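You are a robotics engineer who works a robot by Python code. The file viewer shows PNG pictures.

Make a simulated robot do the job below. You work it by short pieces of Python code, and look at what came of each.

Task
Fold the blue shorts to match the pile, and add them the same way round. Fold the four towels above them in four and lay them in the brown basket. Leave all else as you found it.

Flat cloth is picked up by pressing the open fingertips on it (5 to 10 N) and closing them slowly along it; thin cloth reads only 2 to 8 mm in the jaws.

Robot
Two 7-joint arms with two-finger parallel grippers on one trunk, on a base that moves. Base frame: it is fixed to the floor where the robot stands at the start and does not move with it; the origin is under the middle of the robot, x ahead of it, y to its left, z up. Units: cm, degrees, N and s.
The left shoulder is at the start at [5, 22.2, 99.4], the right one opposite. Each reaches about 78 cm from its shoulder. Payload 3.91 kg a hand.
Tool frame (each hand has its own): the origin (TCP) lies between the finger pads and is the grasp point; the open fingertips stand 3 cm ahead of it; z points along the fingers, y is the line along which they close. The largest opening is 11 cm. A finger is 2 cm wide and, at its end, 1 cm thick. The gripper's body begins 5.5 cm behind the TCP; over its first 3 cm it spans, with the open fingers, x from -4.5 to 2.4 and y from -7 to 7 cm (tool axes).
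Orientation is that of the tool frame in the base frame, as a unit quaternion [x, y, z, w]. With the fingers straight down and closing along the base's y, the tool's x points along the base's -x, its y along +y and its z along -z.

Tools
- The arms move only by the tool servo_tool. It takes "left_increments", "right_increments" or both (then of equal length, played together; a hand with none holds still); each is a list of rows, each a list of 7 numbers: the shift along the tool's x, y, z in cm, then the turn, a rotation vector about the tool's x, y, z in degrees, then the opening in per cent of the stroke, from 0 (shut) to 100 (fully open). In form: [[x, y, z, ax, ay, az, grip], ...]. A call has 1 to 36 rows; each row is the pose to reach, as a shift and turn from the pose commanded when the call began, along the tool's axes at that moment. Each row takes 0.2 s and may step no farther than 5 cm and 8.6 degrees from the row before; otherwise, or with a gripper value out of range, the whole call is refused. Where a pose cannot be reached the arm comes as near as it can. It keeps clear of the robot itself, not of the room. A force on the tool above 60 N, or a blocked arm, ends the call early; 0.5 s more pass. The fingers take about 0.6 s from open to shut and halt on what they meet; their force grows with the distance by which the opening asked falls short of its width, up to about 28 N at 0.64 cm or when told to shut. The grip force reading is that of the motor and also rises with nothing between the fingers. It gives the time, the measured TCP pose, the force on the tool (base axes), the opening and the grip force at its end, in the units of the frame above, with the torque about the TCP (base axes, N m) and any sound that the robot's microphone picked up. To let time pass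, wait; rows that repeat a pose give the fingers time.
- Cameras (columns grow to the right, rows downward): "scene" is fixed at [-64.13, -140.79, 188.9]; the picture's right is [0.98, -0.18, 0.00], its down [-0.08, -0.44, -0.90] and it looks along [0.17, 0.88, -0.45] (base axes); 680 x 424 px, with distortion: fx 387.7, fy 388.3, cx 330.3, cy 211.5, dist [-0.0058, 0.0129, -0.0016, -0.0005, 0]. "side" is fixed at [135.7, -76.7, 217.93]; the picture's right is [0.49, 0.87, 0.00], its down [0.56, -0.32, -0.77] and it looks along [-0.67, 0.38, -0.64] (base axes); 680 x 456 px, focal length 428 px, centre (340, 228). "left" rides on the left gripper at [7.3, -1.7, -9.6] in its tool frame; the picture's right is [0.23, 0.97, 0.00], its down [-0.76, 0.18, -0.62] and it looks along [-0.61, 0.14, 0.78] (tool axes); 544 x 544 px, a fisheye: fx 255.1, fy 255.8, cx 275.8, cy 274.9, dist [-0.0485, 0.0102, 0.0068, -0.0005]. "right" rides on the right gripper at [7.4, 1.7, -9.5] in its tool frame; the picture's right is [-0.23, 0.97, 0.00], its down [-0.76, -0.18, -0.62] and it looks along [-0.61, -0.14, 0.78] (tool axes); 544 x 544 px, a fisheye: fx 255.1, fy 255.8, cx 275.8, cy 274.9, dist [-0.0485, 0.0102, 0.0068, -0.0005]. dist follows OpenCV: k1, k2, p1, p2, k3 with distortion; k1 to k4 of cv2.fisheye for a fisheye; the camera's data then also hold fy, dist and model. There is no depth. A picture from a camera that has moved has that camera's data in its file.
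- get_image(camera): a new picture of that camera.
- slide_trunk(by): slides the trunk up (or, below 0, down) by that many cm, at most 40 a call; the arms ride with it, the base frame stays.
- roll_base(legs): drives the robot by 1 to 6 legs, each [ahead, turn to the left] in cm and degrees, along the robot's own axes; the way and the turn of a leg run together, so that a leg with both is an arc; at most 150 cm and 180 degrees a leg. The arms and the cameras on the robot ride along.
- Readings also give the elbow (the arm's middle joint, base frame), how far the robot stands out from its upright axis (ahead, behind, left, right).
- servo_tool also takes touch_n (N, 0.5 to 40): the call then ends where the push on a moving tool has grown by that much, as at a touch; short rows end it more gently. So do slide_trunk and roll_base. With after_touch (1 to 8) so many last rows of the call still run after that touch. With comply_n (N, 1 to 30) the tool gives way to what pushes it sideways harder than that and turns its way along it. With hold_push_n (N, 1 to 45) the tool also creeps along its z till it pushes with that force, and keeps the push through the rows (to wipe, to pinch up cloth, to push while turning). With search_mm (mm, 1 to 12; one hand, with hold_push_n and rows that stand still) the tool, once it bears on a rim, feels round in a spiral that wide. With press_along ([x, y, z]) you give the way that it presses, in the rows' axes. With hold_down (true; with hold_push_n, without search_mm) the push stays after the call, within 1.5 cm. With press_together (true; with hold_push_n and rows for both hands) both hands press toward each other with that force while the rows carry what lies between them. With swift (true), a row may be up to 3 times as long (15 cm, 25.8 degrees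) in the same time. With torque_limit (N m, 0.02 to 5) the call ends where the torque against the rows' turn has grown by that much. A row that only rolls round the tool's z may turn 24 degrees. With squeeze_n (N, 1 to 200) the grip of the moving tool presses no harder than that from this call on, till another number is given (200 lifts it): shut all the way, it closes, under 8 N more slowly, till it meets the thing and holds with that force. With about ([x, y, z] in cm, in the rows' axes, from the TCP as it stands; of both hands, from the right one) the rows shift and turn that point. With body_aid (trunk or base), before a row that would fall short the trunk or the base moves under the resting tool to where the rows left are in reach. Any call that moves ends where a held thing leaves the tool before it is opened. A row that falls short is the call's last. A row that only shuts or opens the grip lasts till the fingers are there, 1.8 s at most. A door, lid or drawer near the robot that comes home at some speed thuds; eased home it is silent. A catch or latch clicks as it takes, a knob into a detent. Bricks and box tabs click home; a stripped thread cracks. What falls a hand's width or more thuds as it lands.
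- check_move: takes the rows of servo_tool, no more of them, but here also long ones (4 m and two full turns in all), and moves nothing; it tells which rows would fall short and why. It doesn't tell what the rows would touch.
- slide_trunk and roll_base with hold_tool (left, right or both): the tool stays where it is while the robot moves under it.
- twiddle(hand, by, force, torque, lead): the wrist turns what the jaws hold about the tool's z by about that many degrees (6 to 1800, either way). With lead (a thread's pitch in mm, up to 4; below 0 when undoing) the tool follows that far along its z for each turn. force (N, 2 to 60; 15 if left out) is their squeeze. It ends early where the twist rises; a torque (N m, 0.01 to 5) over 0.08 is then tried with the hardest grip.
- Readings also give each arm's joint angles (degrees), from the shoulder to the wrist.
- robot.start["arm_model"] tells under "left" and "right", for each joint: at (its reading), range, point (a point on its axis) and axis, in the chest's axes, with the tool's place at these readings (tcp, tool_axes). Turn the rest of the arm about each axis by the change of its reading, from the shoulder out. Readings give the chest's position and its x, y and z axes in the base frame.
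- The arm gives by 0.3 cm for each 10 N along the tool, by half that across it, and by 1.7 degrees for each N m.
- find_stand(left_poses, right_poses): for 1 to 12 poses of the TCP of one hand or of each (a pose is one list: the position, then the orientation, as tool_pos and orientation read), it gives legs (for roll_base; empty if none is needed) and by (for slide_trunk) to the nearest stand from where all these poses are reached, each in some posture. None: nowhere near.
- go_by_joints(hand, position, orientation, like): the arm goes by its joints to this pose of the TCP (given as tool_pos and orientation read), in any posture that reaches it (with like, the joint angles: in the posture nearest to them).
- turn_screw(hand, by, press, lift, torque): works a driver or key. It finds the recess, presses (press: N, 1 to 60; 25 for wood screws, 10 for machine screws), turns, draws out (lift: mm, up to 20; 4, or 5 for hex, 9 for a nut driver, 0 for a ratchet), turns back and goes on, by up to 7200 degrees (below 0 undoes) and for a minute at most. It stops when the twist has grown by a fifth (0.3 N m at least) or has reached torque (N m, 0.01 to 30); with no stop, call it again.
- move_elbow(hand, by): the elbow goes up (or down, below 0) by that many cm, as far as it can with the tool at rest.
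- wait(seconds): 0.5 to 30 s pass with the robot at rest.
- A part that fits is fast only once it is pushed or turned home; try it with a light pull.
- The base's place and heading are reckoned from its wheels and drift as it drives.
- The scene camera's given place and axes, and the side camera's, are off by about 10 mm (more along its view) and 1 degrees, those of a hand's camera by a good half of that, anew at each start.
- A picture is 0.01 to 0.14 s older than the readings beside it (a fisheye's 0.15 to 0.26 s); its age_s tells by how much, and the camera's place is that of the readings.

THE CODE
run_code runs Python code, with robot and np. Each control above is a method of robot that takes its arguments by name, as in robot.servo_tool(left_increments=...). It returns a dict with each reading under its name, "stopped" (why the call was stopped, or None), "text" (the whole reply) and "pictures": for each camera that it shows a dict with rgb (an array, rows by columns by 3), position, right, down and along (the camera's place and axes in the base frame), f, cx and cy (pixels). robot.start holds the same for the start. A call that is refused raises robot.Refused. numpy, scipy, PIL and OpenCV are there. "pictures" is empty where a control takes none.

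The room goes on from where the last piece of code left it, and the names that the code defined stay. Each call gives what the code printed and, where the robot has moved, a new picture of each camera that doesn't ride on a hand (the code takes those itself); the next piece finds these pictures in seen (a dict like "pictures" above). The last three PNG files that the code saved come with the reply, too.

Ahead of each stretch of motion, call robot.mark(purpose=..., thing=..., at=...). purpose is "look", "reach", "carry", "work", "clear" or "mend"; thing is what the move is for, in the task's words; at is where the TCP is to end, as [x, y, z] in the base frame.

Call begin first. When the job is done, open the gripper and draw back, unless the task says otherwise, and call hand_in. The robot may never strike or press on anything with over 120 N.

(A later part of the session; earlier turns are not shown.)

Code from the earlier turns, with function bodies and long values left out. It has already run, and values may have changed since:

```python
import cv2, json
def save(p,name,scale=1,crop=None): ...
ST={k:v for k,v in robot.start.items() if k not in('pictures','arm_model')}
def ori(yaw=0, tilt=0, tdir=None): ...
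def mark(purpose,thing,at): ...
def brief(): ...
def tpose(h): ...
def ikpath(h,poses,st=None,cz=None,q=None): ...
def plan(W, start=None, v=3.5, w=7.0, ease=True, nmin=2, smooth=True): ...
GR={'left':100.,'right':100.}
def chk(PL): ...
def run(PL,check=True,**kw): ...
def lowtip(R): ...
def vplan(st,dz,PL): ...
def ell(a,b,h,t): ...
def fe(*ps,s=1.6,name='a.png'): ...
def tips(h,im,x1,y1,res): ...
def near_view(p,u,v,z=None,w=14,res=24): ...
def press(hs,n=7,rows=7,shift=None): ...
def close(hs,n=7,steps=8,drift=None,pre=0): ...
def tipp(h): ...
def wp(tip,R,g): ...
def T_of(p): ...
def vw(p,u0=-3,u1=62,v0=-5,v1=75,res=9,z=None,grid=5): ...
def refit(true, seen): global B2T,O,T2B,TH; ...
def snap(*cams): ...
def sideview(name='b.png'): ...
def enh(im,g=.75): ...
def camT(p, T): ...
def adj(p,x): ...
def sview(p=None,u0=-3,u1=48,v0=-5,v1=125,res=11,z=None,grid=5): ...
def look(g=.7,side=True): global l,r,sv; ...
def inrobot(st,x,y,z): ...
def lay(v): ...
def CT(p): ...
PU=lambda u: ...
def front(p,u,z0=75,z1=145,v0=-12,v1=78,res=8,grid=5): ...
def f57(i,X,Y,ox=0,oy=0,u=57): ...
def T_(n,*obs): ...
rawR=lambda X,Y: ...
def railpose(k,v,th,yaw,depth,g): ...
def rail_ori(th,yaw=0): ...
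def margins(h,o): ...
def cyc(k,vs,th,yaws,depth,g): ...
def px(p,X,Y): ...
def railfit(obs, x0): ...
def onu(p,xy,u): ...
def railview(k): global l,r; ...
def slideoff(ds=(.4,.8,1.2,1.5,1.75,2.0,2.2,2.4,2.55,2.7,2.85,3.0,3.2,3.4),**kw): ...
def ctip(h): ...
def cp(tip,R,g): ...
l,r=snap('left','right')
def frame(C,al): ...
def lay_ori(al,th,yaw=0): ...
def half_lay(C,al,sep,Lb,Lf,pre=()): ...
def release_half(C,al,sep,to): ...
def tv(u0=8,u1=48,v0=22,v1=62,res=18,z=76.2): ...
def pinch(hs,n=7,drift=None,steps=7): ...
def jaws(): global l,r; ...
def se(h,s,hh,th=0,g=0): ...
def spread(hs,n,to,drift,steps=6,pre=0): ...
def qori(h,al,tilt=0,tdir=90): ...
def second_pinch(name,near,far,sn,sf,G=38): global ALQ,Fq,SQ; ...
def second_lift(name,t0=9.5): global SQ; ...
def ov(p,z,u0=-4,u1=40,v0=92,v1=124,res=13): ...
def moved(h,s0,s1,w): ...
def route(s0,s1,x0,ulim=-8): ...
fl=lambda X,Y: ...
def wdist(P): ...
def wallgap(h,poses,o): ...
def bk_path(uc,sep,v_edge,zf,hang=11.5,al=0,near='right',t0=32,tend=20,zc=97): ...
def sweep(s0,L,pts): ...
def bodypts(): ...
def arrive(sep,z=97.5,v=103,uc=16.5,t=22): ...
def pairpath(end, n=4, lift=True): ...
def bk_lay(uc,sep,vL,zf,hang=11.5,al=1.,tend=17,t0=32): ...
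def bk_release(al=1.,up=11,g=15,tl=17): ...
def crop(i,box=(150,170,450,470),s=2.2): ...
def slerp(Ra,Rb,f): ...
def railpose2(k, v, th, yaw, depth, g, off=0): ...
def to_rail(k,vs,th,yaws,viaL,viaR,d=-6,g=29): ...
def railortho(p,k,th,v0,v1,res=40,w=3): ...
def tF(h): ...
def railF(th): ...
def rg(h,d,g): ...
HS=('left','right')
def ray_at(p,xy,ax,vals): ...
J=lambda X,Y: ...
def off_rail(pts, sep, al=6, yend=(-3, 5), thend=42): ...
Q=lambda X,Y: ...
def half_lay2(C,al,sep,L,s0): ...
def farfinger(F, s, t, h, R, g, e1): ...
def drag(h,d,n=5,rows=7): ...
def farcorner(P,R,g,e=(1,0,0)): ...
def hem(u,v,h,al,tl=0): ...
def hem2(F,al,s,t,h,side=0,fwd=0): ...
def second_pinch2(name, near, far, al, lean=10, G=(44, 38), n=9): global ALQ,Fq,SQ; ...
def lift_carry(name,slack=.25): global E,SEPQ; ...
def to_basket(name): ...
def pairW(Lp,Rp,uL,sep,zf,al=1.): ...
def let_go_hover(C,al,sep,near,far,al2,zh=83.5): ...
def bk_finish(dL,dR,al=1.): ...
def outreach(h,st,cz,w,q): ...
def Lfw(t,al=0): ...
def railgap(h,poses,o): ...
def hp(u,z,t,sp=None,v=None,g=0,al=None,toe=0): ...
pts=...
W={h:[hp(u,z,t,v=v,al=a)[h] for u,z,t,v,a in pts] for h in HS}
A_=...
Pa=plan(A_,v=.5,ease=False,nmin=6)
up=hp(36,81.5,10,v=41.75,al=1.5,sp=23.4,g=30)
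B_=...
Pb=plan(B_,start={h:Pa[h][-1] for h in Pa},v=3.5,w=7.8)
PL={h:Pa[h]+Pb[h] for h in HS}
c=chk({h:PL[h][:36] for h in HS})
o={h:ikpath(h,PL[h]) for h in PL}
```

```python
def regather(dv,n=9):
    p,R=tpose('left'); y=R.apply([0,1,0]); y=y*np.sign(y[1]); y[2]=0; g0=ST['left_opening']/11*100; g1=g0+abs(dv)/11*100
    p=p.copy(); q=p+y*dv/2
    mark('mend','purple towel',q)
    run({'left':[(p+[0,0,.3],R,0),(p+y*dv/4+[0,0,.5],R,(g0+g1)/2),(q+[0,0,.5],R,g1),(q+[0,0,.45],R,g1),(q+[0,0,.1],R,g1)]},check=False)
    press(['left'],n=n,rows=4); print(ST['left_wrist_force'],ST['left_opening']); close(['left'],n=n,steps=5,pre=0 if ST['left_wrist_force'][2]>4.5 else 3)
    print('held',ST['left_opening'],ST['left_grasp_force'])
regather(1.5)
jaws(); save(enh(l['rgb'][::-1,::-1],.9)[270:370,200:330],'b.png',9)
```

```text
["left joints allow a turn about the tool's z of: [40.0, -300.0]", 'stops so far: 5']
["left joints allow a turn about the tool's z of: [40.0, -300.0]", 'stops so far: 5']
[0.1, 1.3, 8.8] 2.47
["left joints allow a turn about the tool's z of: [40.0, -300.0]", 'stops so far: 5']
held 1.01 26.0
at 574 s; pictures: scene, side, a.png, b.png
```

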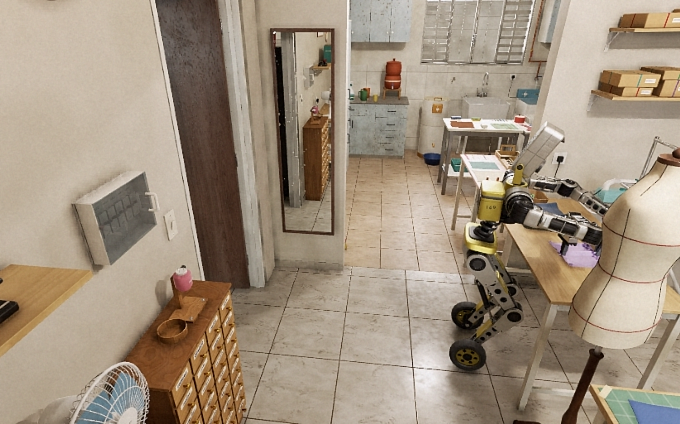

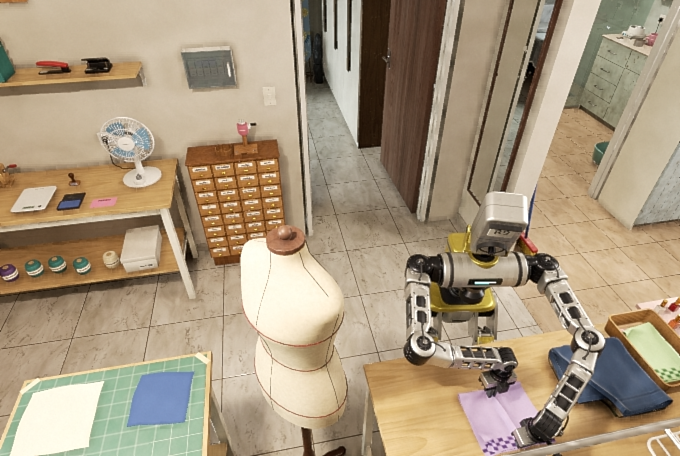

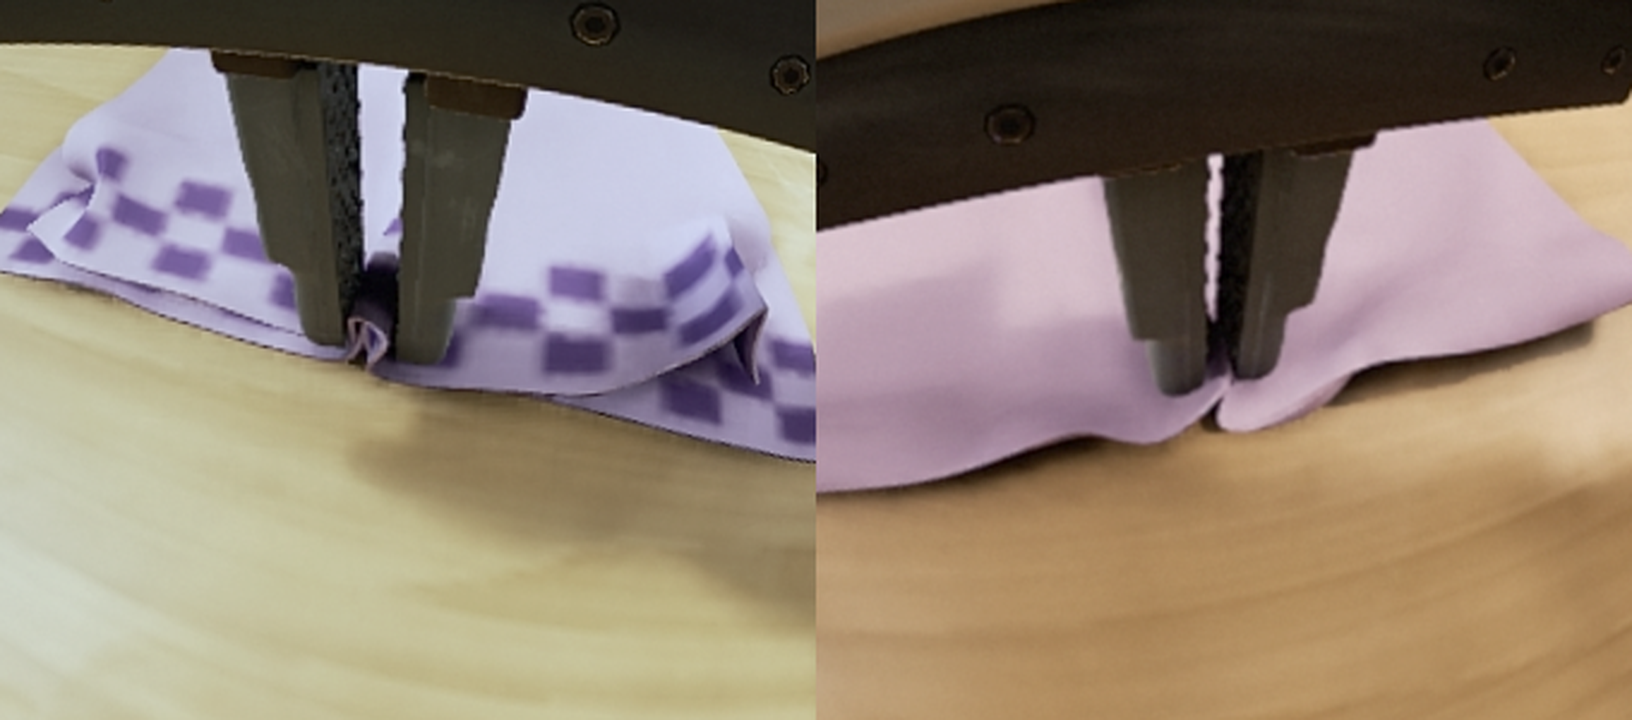

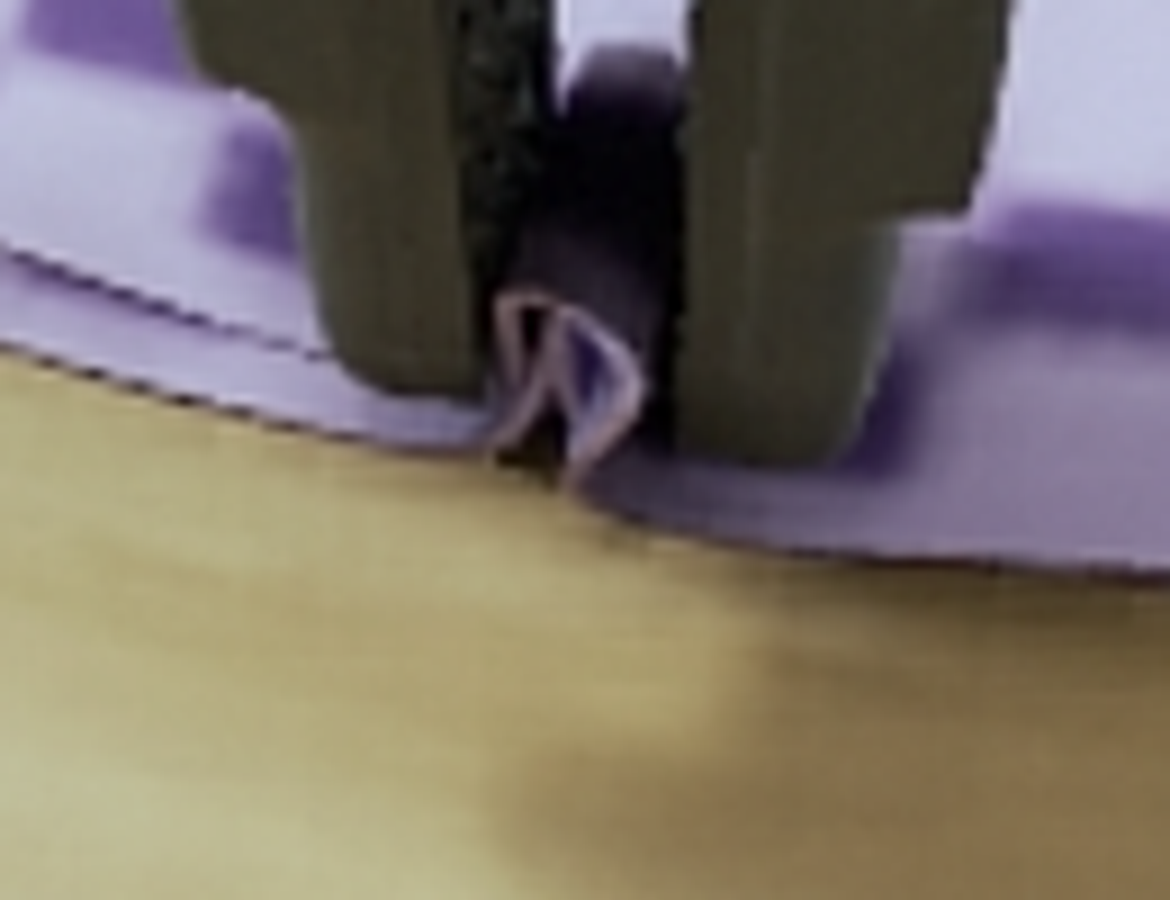

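```python
def repinch(back,shift,G=44,n=9):
    mark('mend','purple towel',tpose('left')[0])
    spread(['left'],6,{'left':44},{'left':(0,back)},steps=5); GR['left']=44
    p,R=tpose('left'); q=p+[0,shift,0]
    run({'left':[(p+[0,0,.7],R,44),(p+[0,0,1.1],R,G),(q+[0,0,1.1],R,G),(q+[0,0,.6],R,G),(q+[0,0,.2],R,G)]},check=False)
    press(['left'],n=n,rows=4); print(ST['left_wrist_force'],ST['left_opening'],ctip('left')); close(['left'],n=n,steps=7,pre=0 if ST['left_wrist_force'][2]>4.5 else 3)
    print('held',ST['left_opening'],ST['left_grasp_force'])
repinch(-.75,.6)
jaws(); save(enh(l['rgb'][::-1,::-1],.9)[270:370,200:330],'b.png',9)
```

```text
["left joints allow a turn about the tool's z of: [40.0, -300.0]", 'stops so far: 5']
["left joints allow a turn about the tool's z of: [40.0, -300.0]", 'stops so far: 5']
["left joints allow a turn about the tool's z of: [40.0, -300.0]", 'stops so far: 5']
[-1.4, 3.6, 10.1] 4.89 [37.52 42.42 76.38]
["left joints allow a turn about the tool's z of: [40.0, -300.0]", 'stops so far: 5']
held 0.7 3.8
at 586 s; pictures: scene, side, a.png, b.png
```

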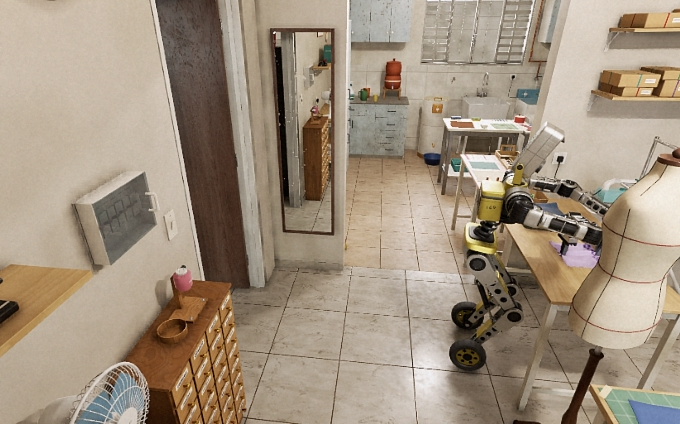

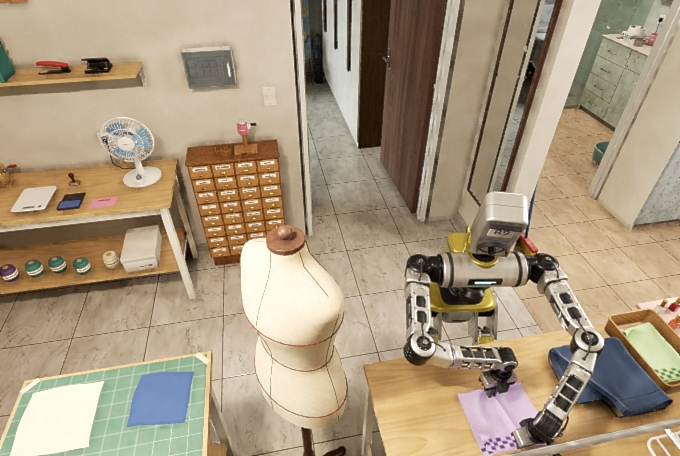

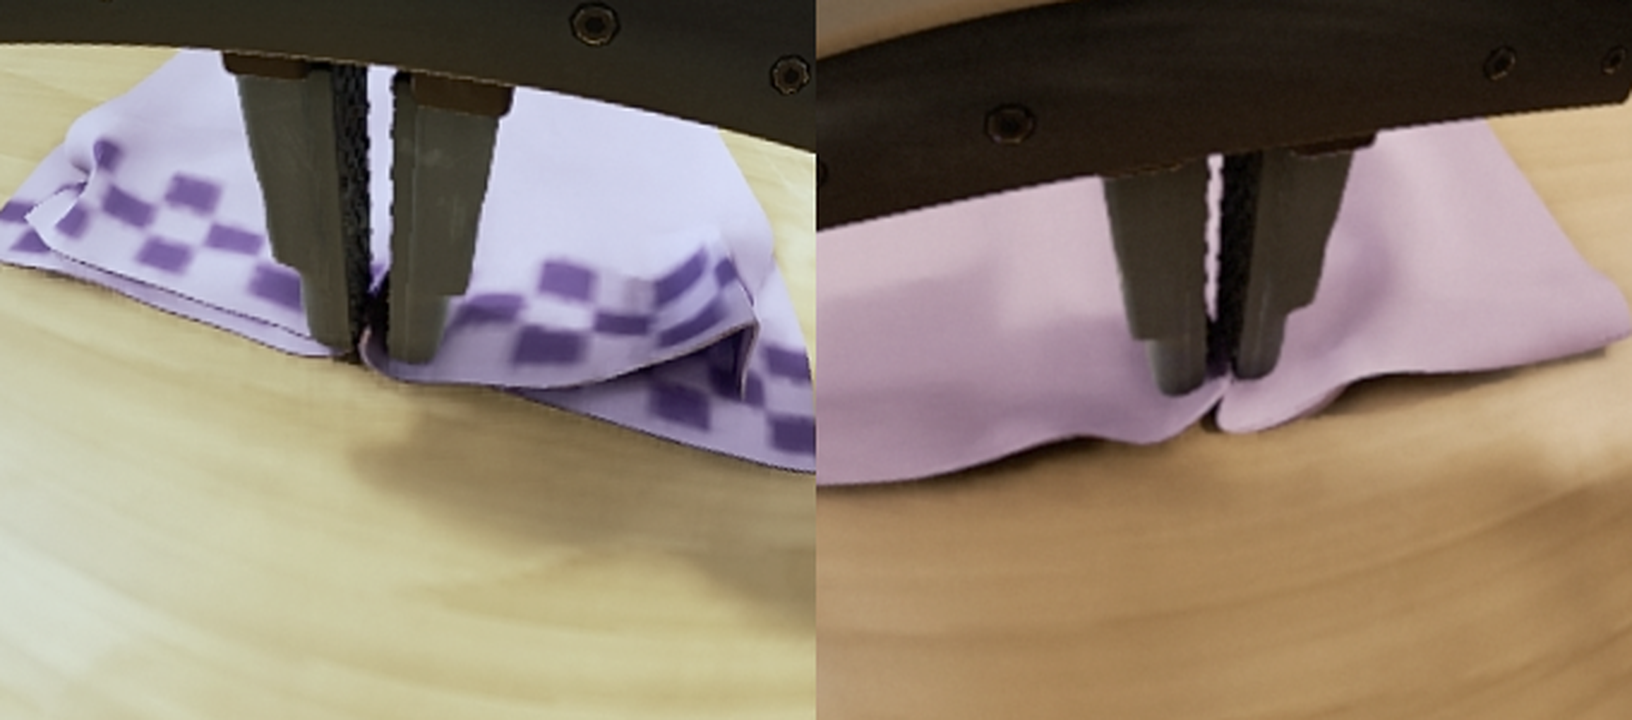

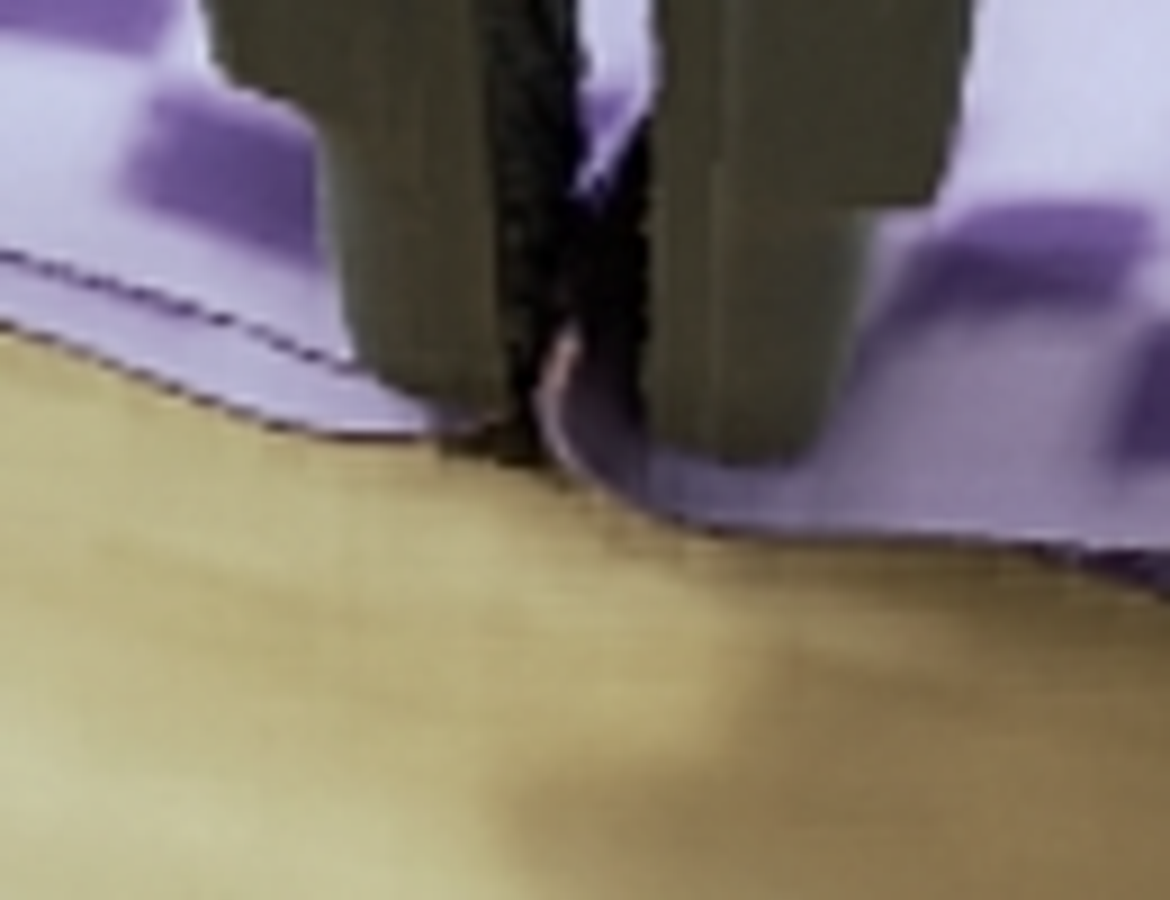

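```python
a,b=ctip('right'),ctip('left'); d=(b-a); d[2]=0; d/=np.linalg.norm(d)
W={'left':[cp(b+[0,0,2]-.1*d,tpose('left')[1],0),cp(b+[0,0,4.8]-.15*d,qori('left',5,7,180),0)],'right':[cp(a+[0,0,2],tpose('right')[1],0),cp(a+[0,0,4.8]+.05*d,tpose('right')[1],0)]}
mark('work','purple towel',W['left'][-1][0]); run(plan(W,v=1.2)); brief()
jaws(); sc=snap('scene'); save(cv2.resize(enh(sc['rgb'],.9)[215:285,530:620],None,fx=10,fy=10,interpolation=cv2.INTER_CUBIC),'b.png')
```

```text
["left joints allow a turn about the tool's z of: [50.0, -300.0]", "right joints allow a turn about the tool's z of: [280.0, -70.0]", 'stops so far: 5']
L tcp [37.7  42.51 83.65] F [0.5, 1.5, -1.0] open 0.23 gf 26.6 elbow [ 23.78  65.91 107.7 ] q [88.3, 15.1, -100.4, 64.9, 99.4, -82.8, -116.7]
R tcp [19.97 40.68 83.61] F [0.7, 1.7, -0.4] open 0.23 gf 28.6 elbow [ 15.05  12.46 106.1 ] q [85.0, 11.4, -97.0, 104.3, -96.7, 83.5, -99.7]
t 587.4 stand [-14.42  43.9   -9.33] chest z 108.91 stopped None
at 587 s; pictures: scene, side, a.png, b.png
```

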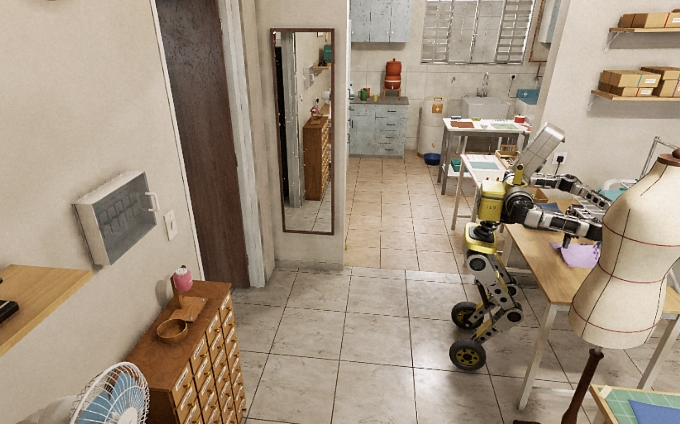

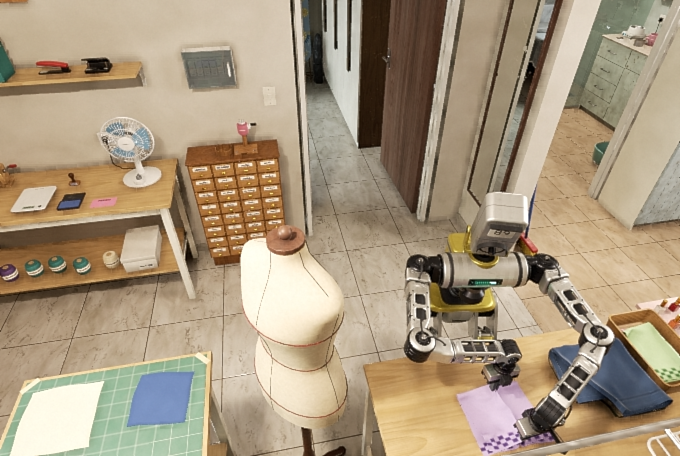

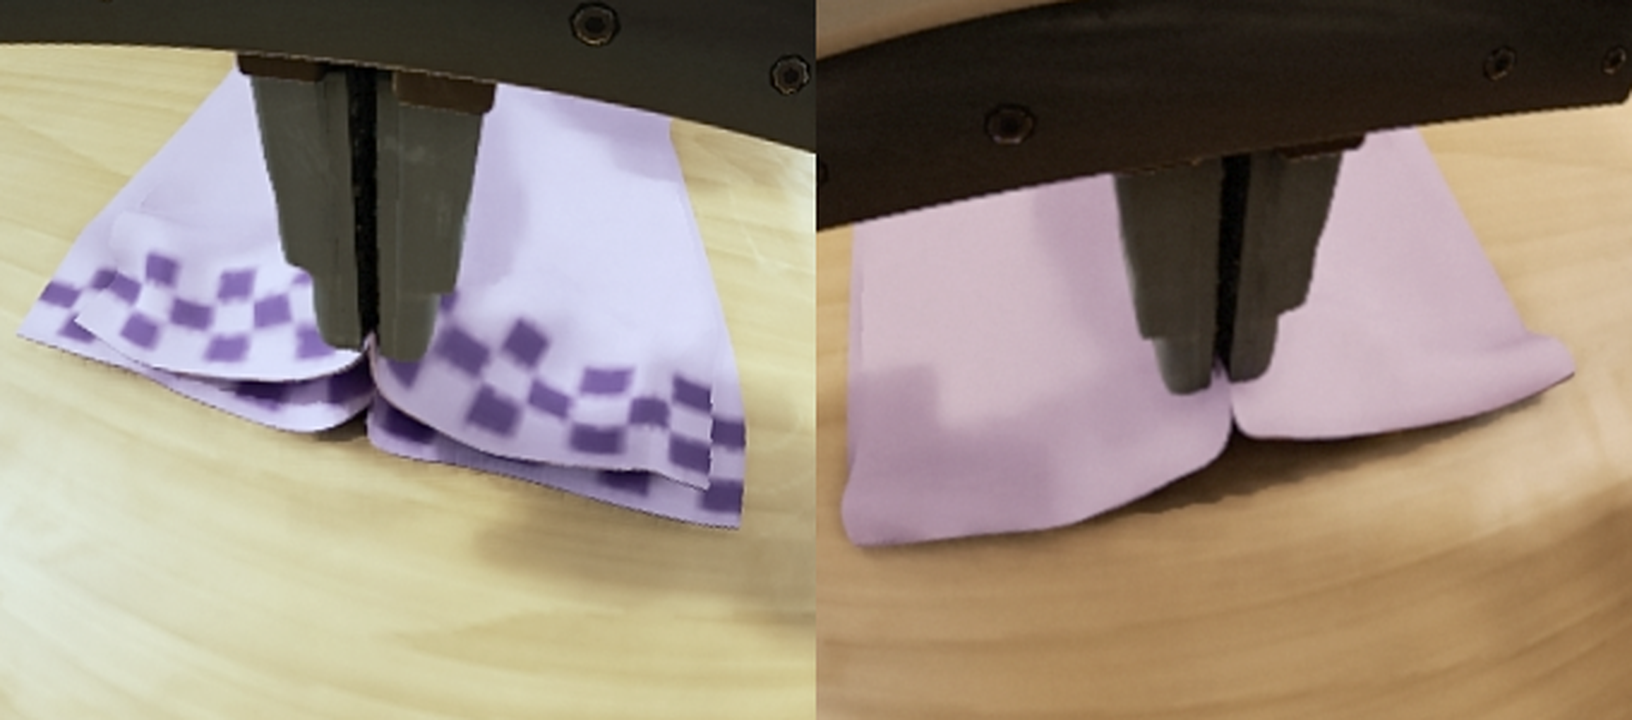

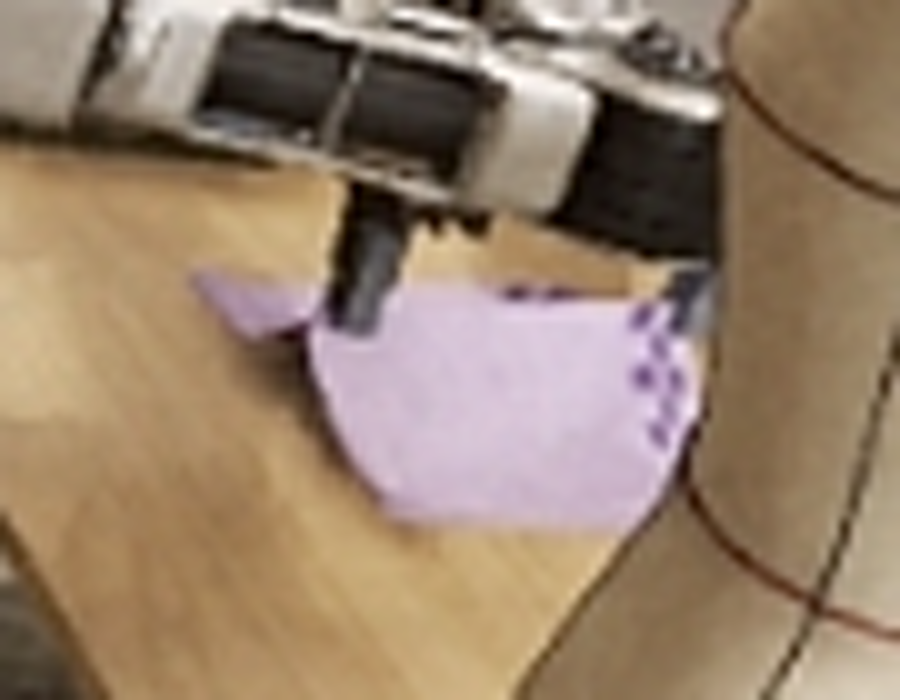

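```python
save(vw(l,28,44,28,56,50,z=76.05),'a.png'); save(enh(l['rgb'][::-1,::-1],.9)[285:375,205:325],'b.png',10)
```

```text
at 587 s; pictures: a.png, b.png
```

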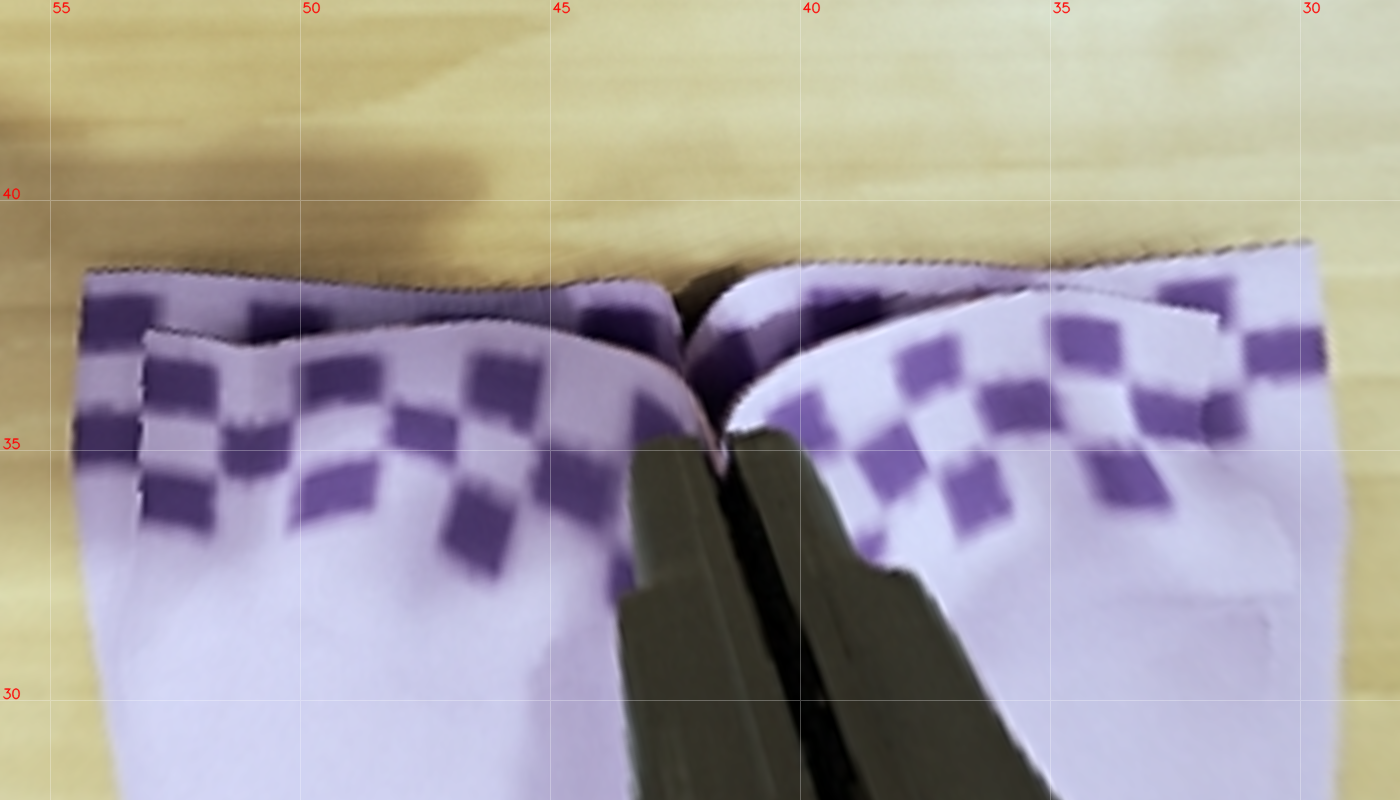

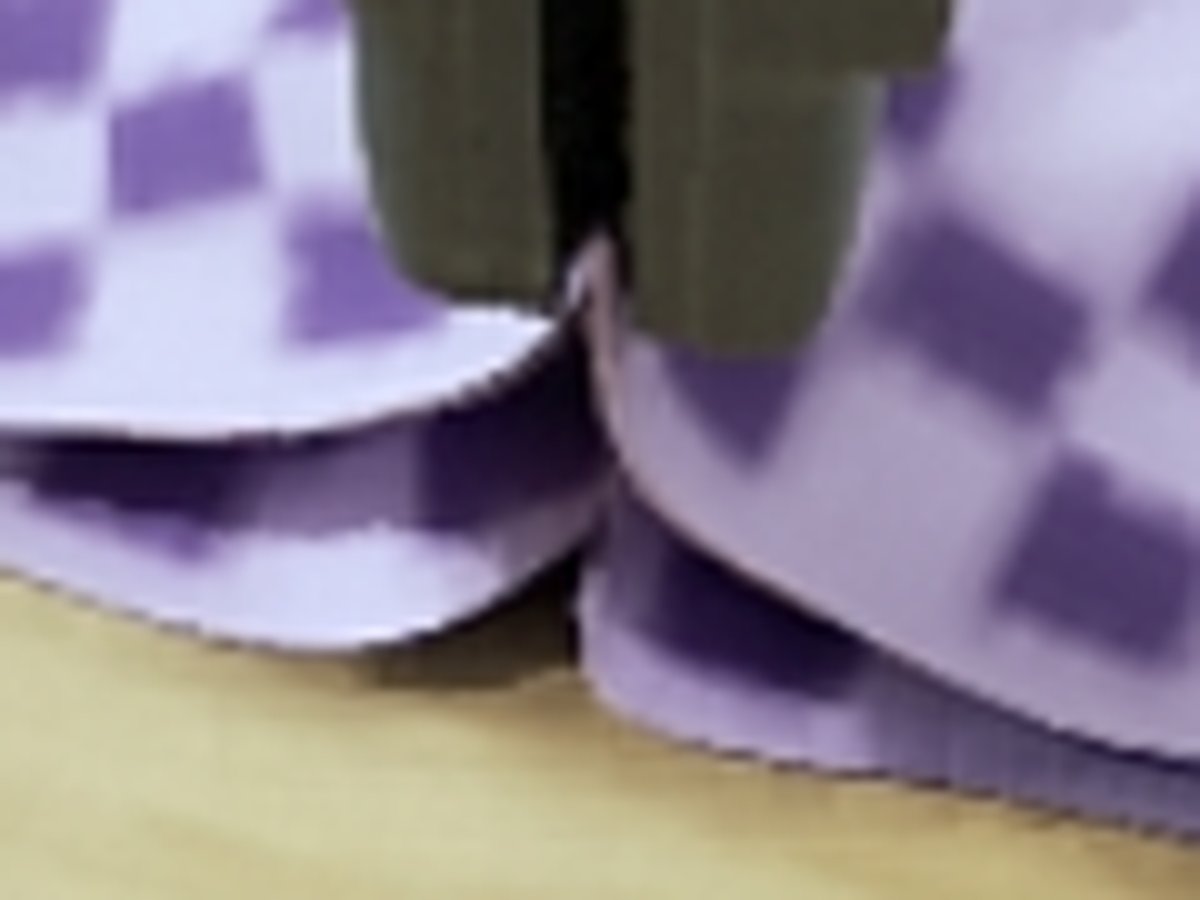

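```python
al=4.; e=np.array([np.cos(np.radians(al)),np.sin(np.radians(al)),0]); Rl=qori('left',al,10,180); RR=tpose('right')[1]
a0=a.copy(); a0[2]=77.0
W={'left':[cp((37.4,42.4,78.9),Rl,0),cp((37.3,42.35,78.7),Rl,25),farcorner((37.9,42.35,78.3),Rl,50,e),farcorner((37.85,42.35,76.9),Rl,50,e)],
   'right':[cp(a0+[0,0,1.6],RR,0),cp(a0+[0,0,1.2],RR,0),cp(a0+[0,0,.6],RR,0),cp(a0,RR,0)]}
mark('mend','purple towel',W['left'][-1][0]); run(plan(W,v=.7,ease=False,nmin=8))
jaws(); save(vw(l,28,44,28,56,50,z=76.1),'b.png'); brief()
```

```text
["left joints allow a turn about the tool's z of: [50.0, -300.0]", "right joints allow a turn about the tool's z of: [290.0, -70.0]", 'stops so far: 5']
L tcp [37.44 42.29 80.08] F [0.6, 1.4, 1.1] open 5.51 gf 0.0 elbow [ 23.68  64.84 105.7 ] q [84.7, 12.8, -101.9, 59.8, 100.7, -81.0, -121.1]
R tcp [19.96 40.72 79.94] F [0.6, 1.0, 0.1] open 0.23 gf 27.8 elbow [ 14.84  12.81 104.1 ] q [81.6, 10.8, -100.2, 102.3, -100.7, 80.4, -100.1]
t 589.5 stand [-14.42  43.9   -9.33] chest z 108.81 stopped None
at 589 s; pictures: scene, side, a.png, b.png
```

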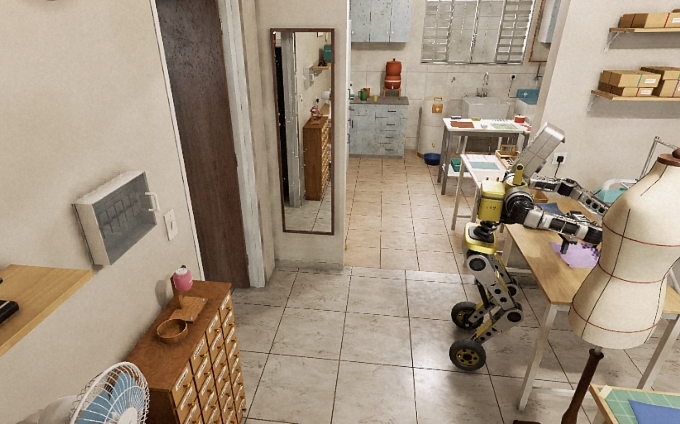

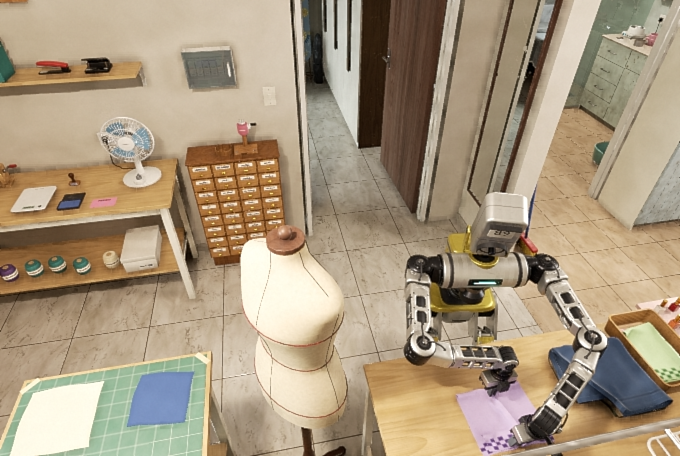

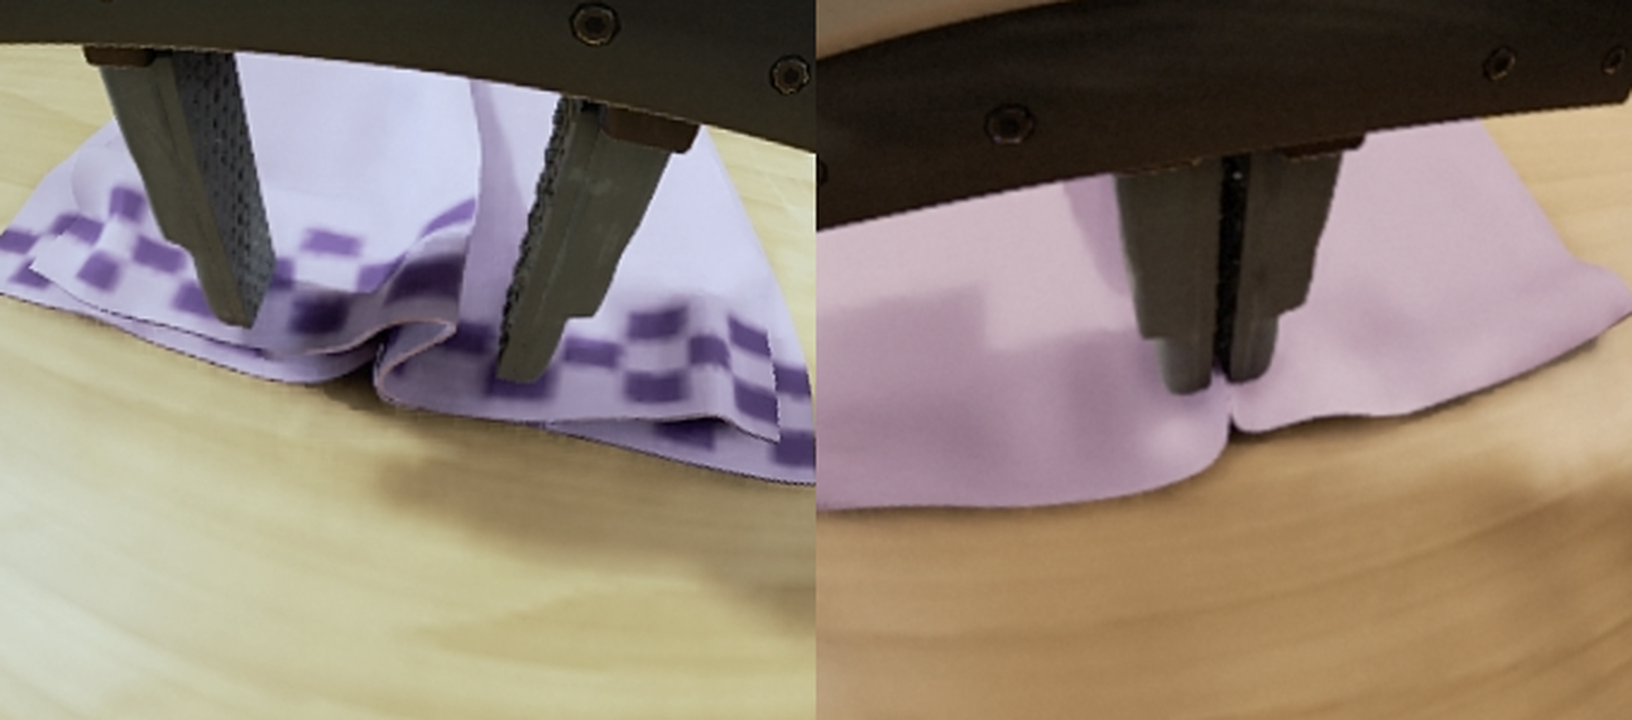

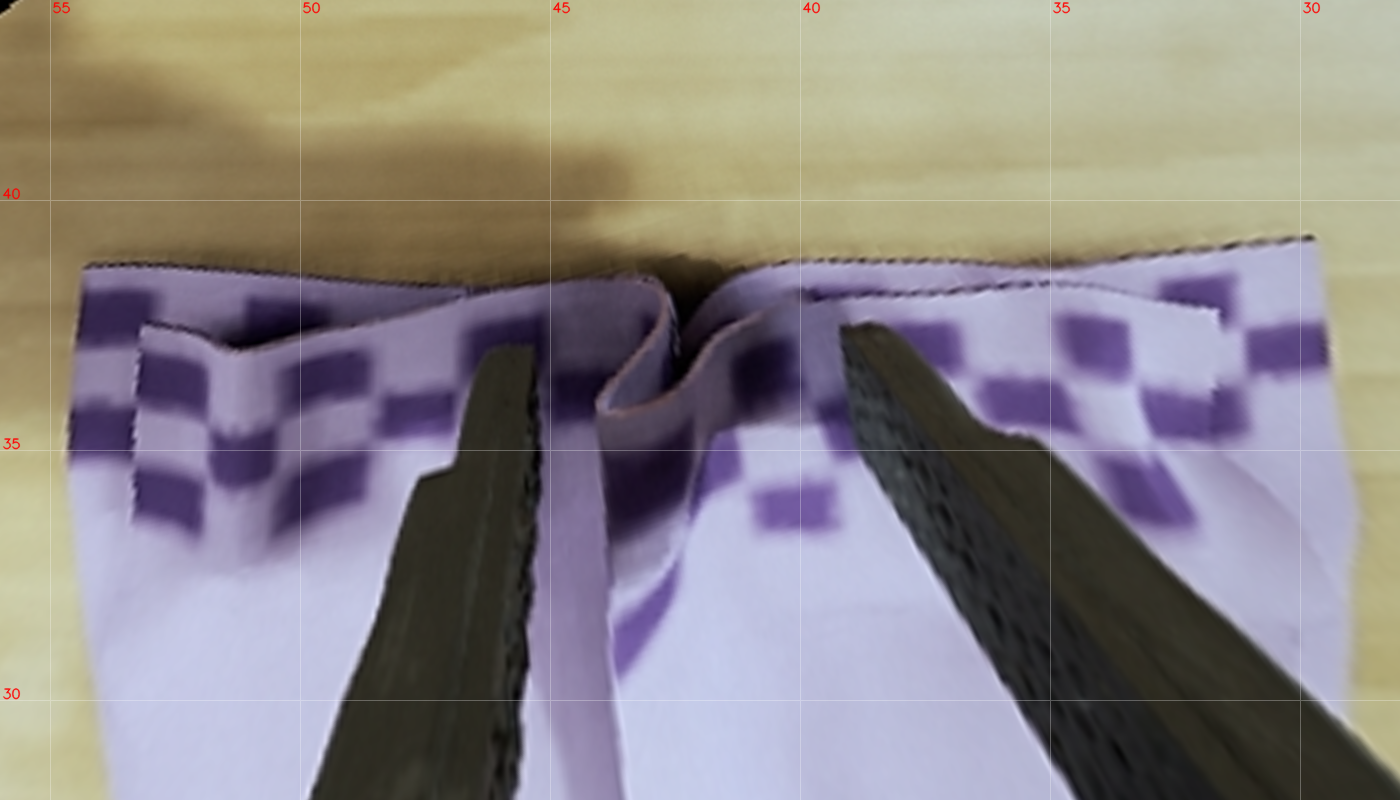

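```python
p,R=tpose('left'); mark('work','purple towel',p-[0,0,.7])
run({'left':[(p,R,42),(p+[0,.1,-.15],R,36),(p+[0,.1,-.3],R,36)]},check=False)
press(['left'],n=9,rows=5); print(ST['left_wrist_force'],ST['left_opening'],ctip('left')); close(['left'],n=9,steps=6,pre=0 if ST['left_wrist_force'][2]>4.5 else 3)
print('held',ST['left_opening'],ST['left_grasp_force'])
l=snap('left'); z1=enh(l['rgb'][::-1,::-1],.9)[250:370,200:330]
if ST['left_opening']<.95:
    b=ctip('left'); a=ctip('right'); 
    W={'left':[cp(b+[0,0,1.8],tpose('left')[1],0),cp(b+[0,0,4.8],qori('left',5,7,180),0)],'right':[cp(a+[0,0,1.2],RR,0),cp(a+[0,0,4.2],RR,0)]}
    run(plan(W,v=1.0)); brief()
jaws(); save(np.hstack([z1,enh(l['rgb'][::-1,::-1],.9)[250:370,200:330]]),'b.png',7); save(vw(l,28,44,28,56,50,z=76.05),'c.png')
```

```text
["left joints allow a turn about the tool's z of: [50.0, -300.0]", 'stops so far: 5']
["left joints allow a turn about the tool's z of: [50.0, -300.0]", 'stops so far: 5']
[-1.2, 3.3, 10.9] 3.93 [36.92 42.29 76.38]
["left joints allow a turn about the tool's z of: [50.0, -300.0]", 'stops so far: 5']
held 0.39 27.9
["left joints allow a turn about the tool's z of: [50.0, -290.0]", "right joints allow a turn about the tool's z of: [280.0, -70.0]", 'stops so far: 5']
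L tcp [37.3  42.36 83.71] F [0.4, 1.7, -2.0] open 0.39 gf 27.9 elbow [ 23.82  66.13 107.5 ] q [88.0, 15.4, -99.6, 65.8, 99.2, -83.2, -116.4]
R tcp [19.96 40.75 84.16] F [0.1, -0.2, -2.5] open 0.23 gf 28.0 elbow [ 15.05  12.46 106.3 ] q [85.6, 11.4, -96.4, 104.5, -96.0, 84.1, -99.6]
t 596.8 stand [-14.42  43.9   -9.33] chest z 108.82 stopped None
at 597 s; pictures: scene, side, a.png, b.png, c.png
```

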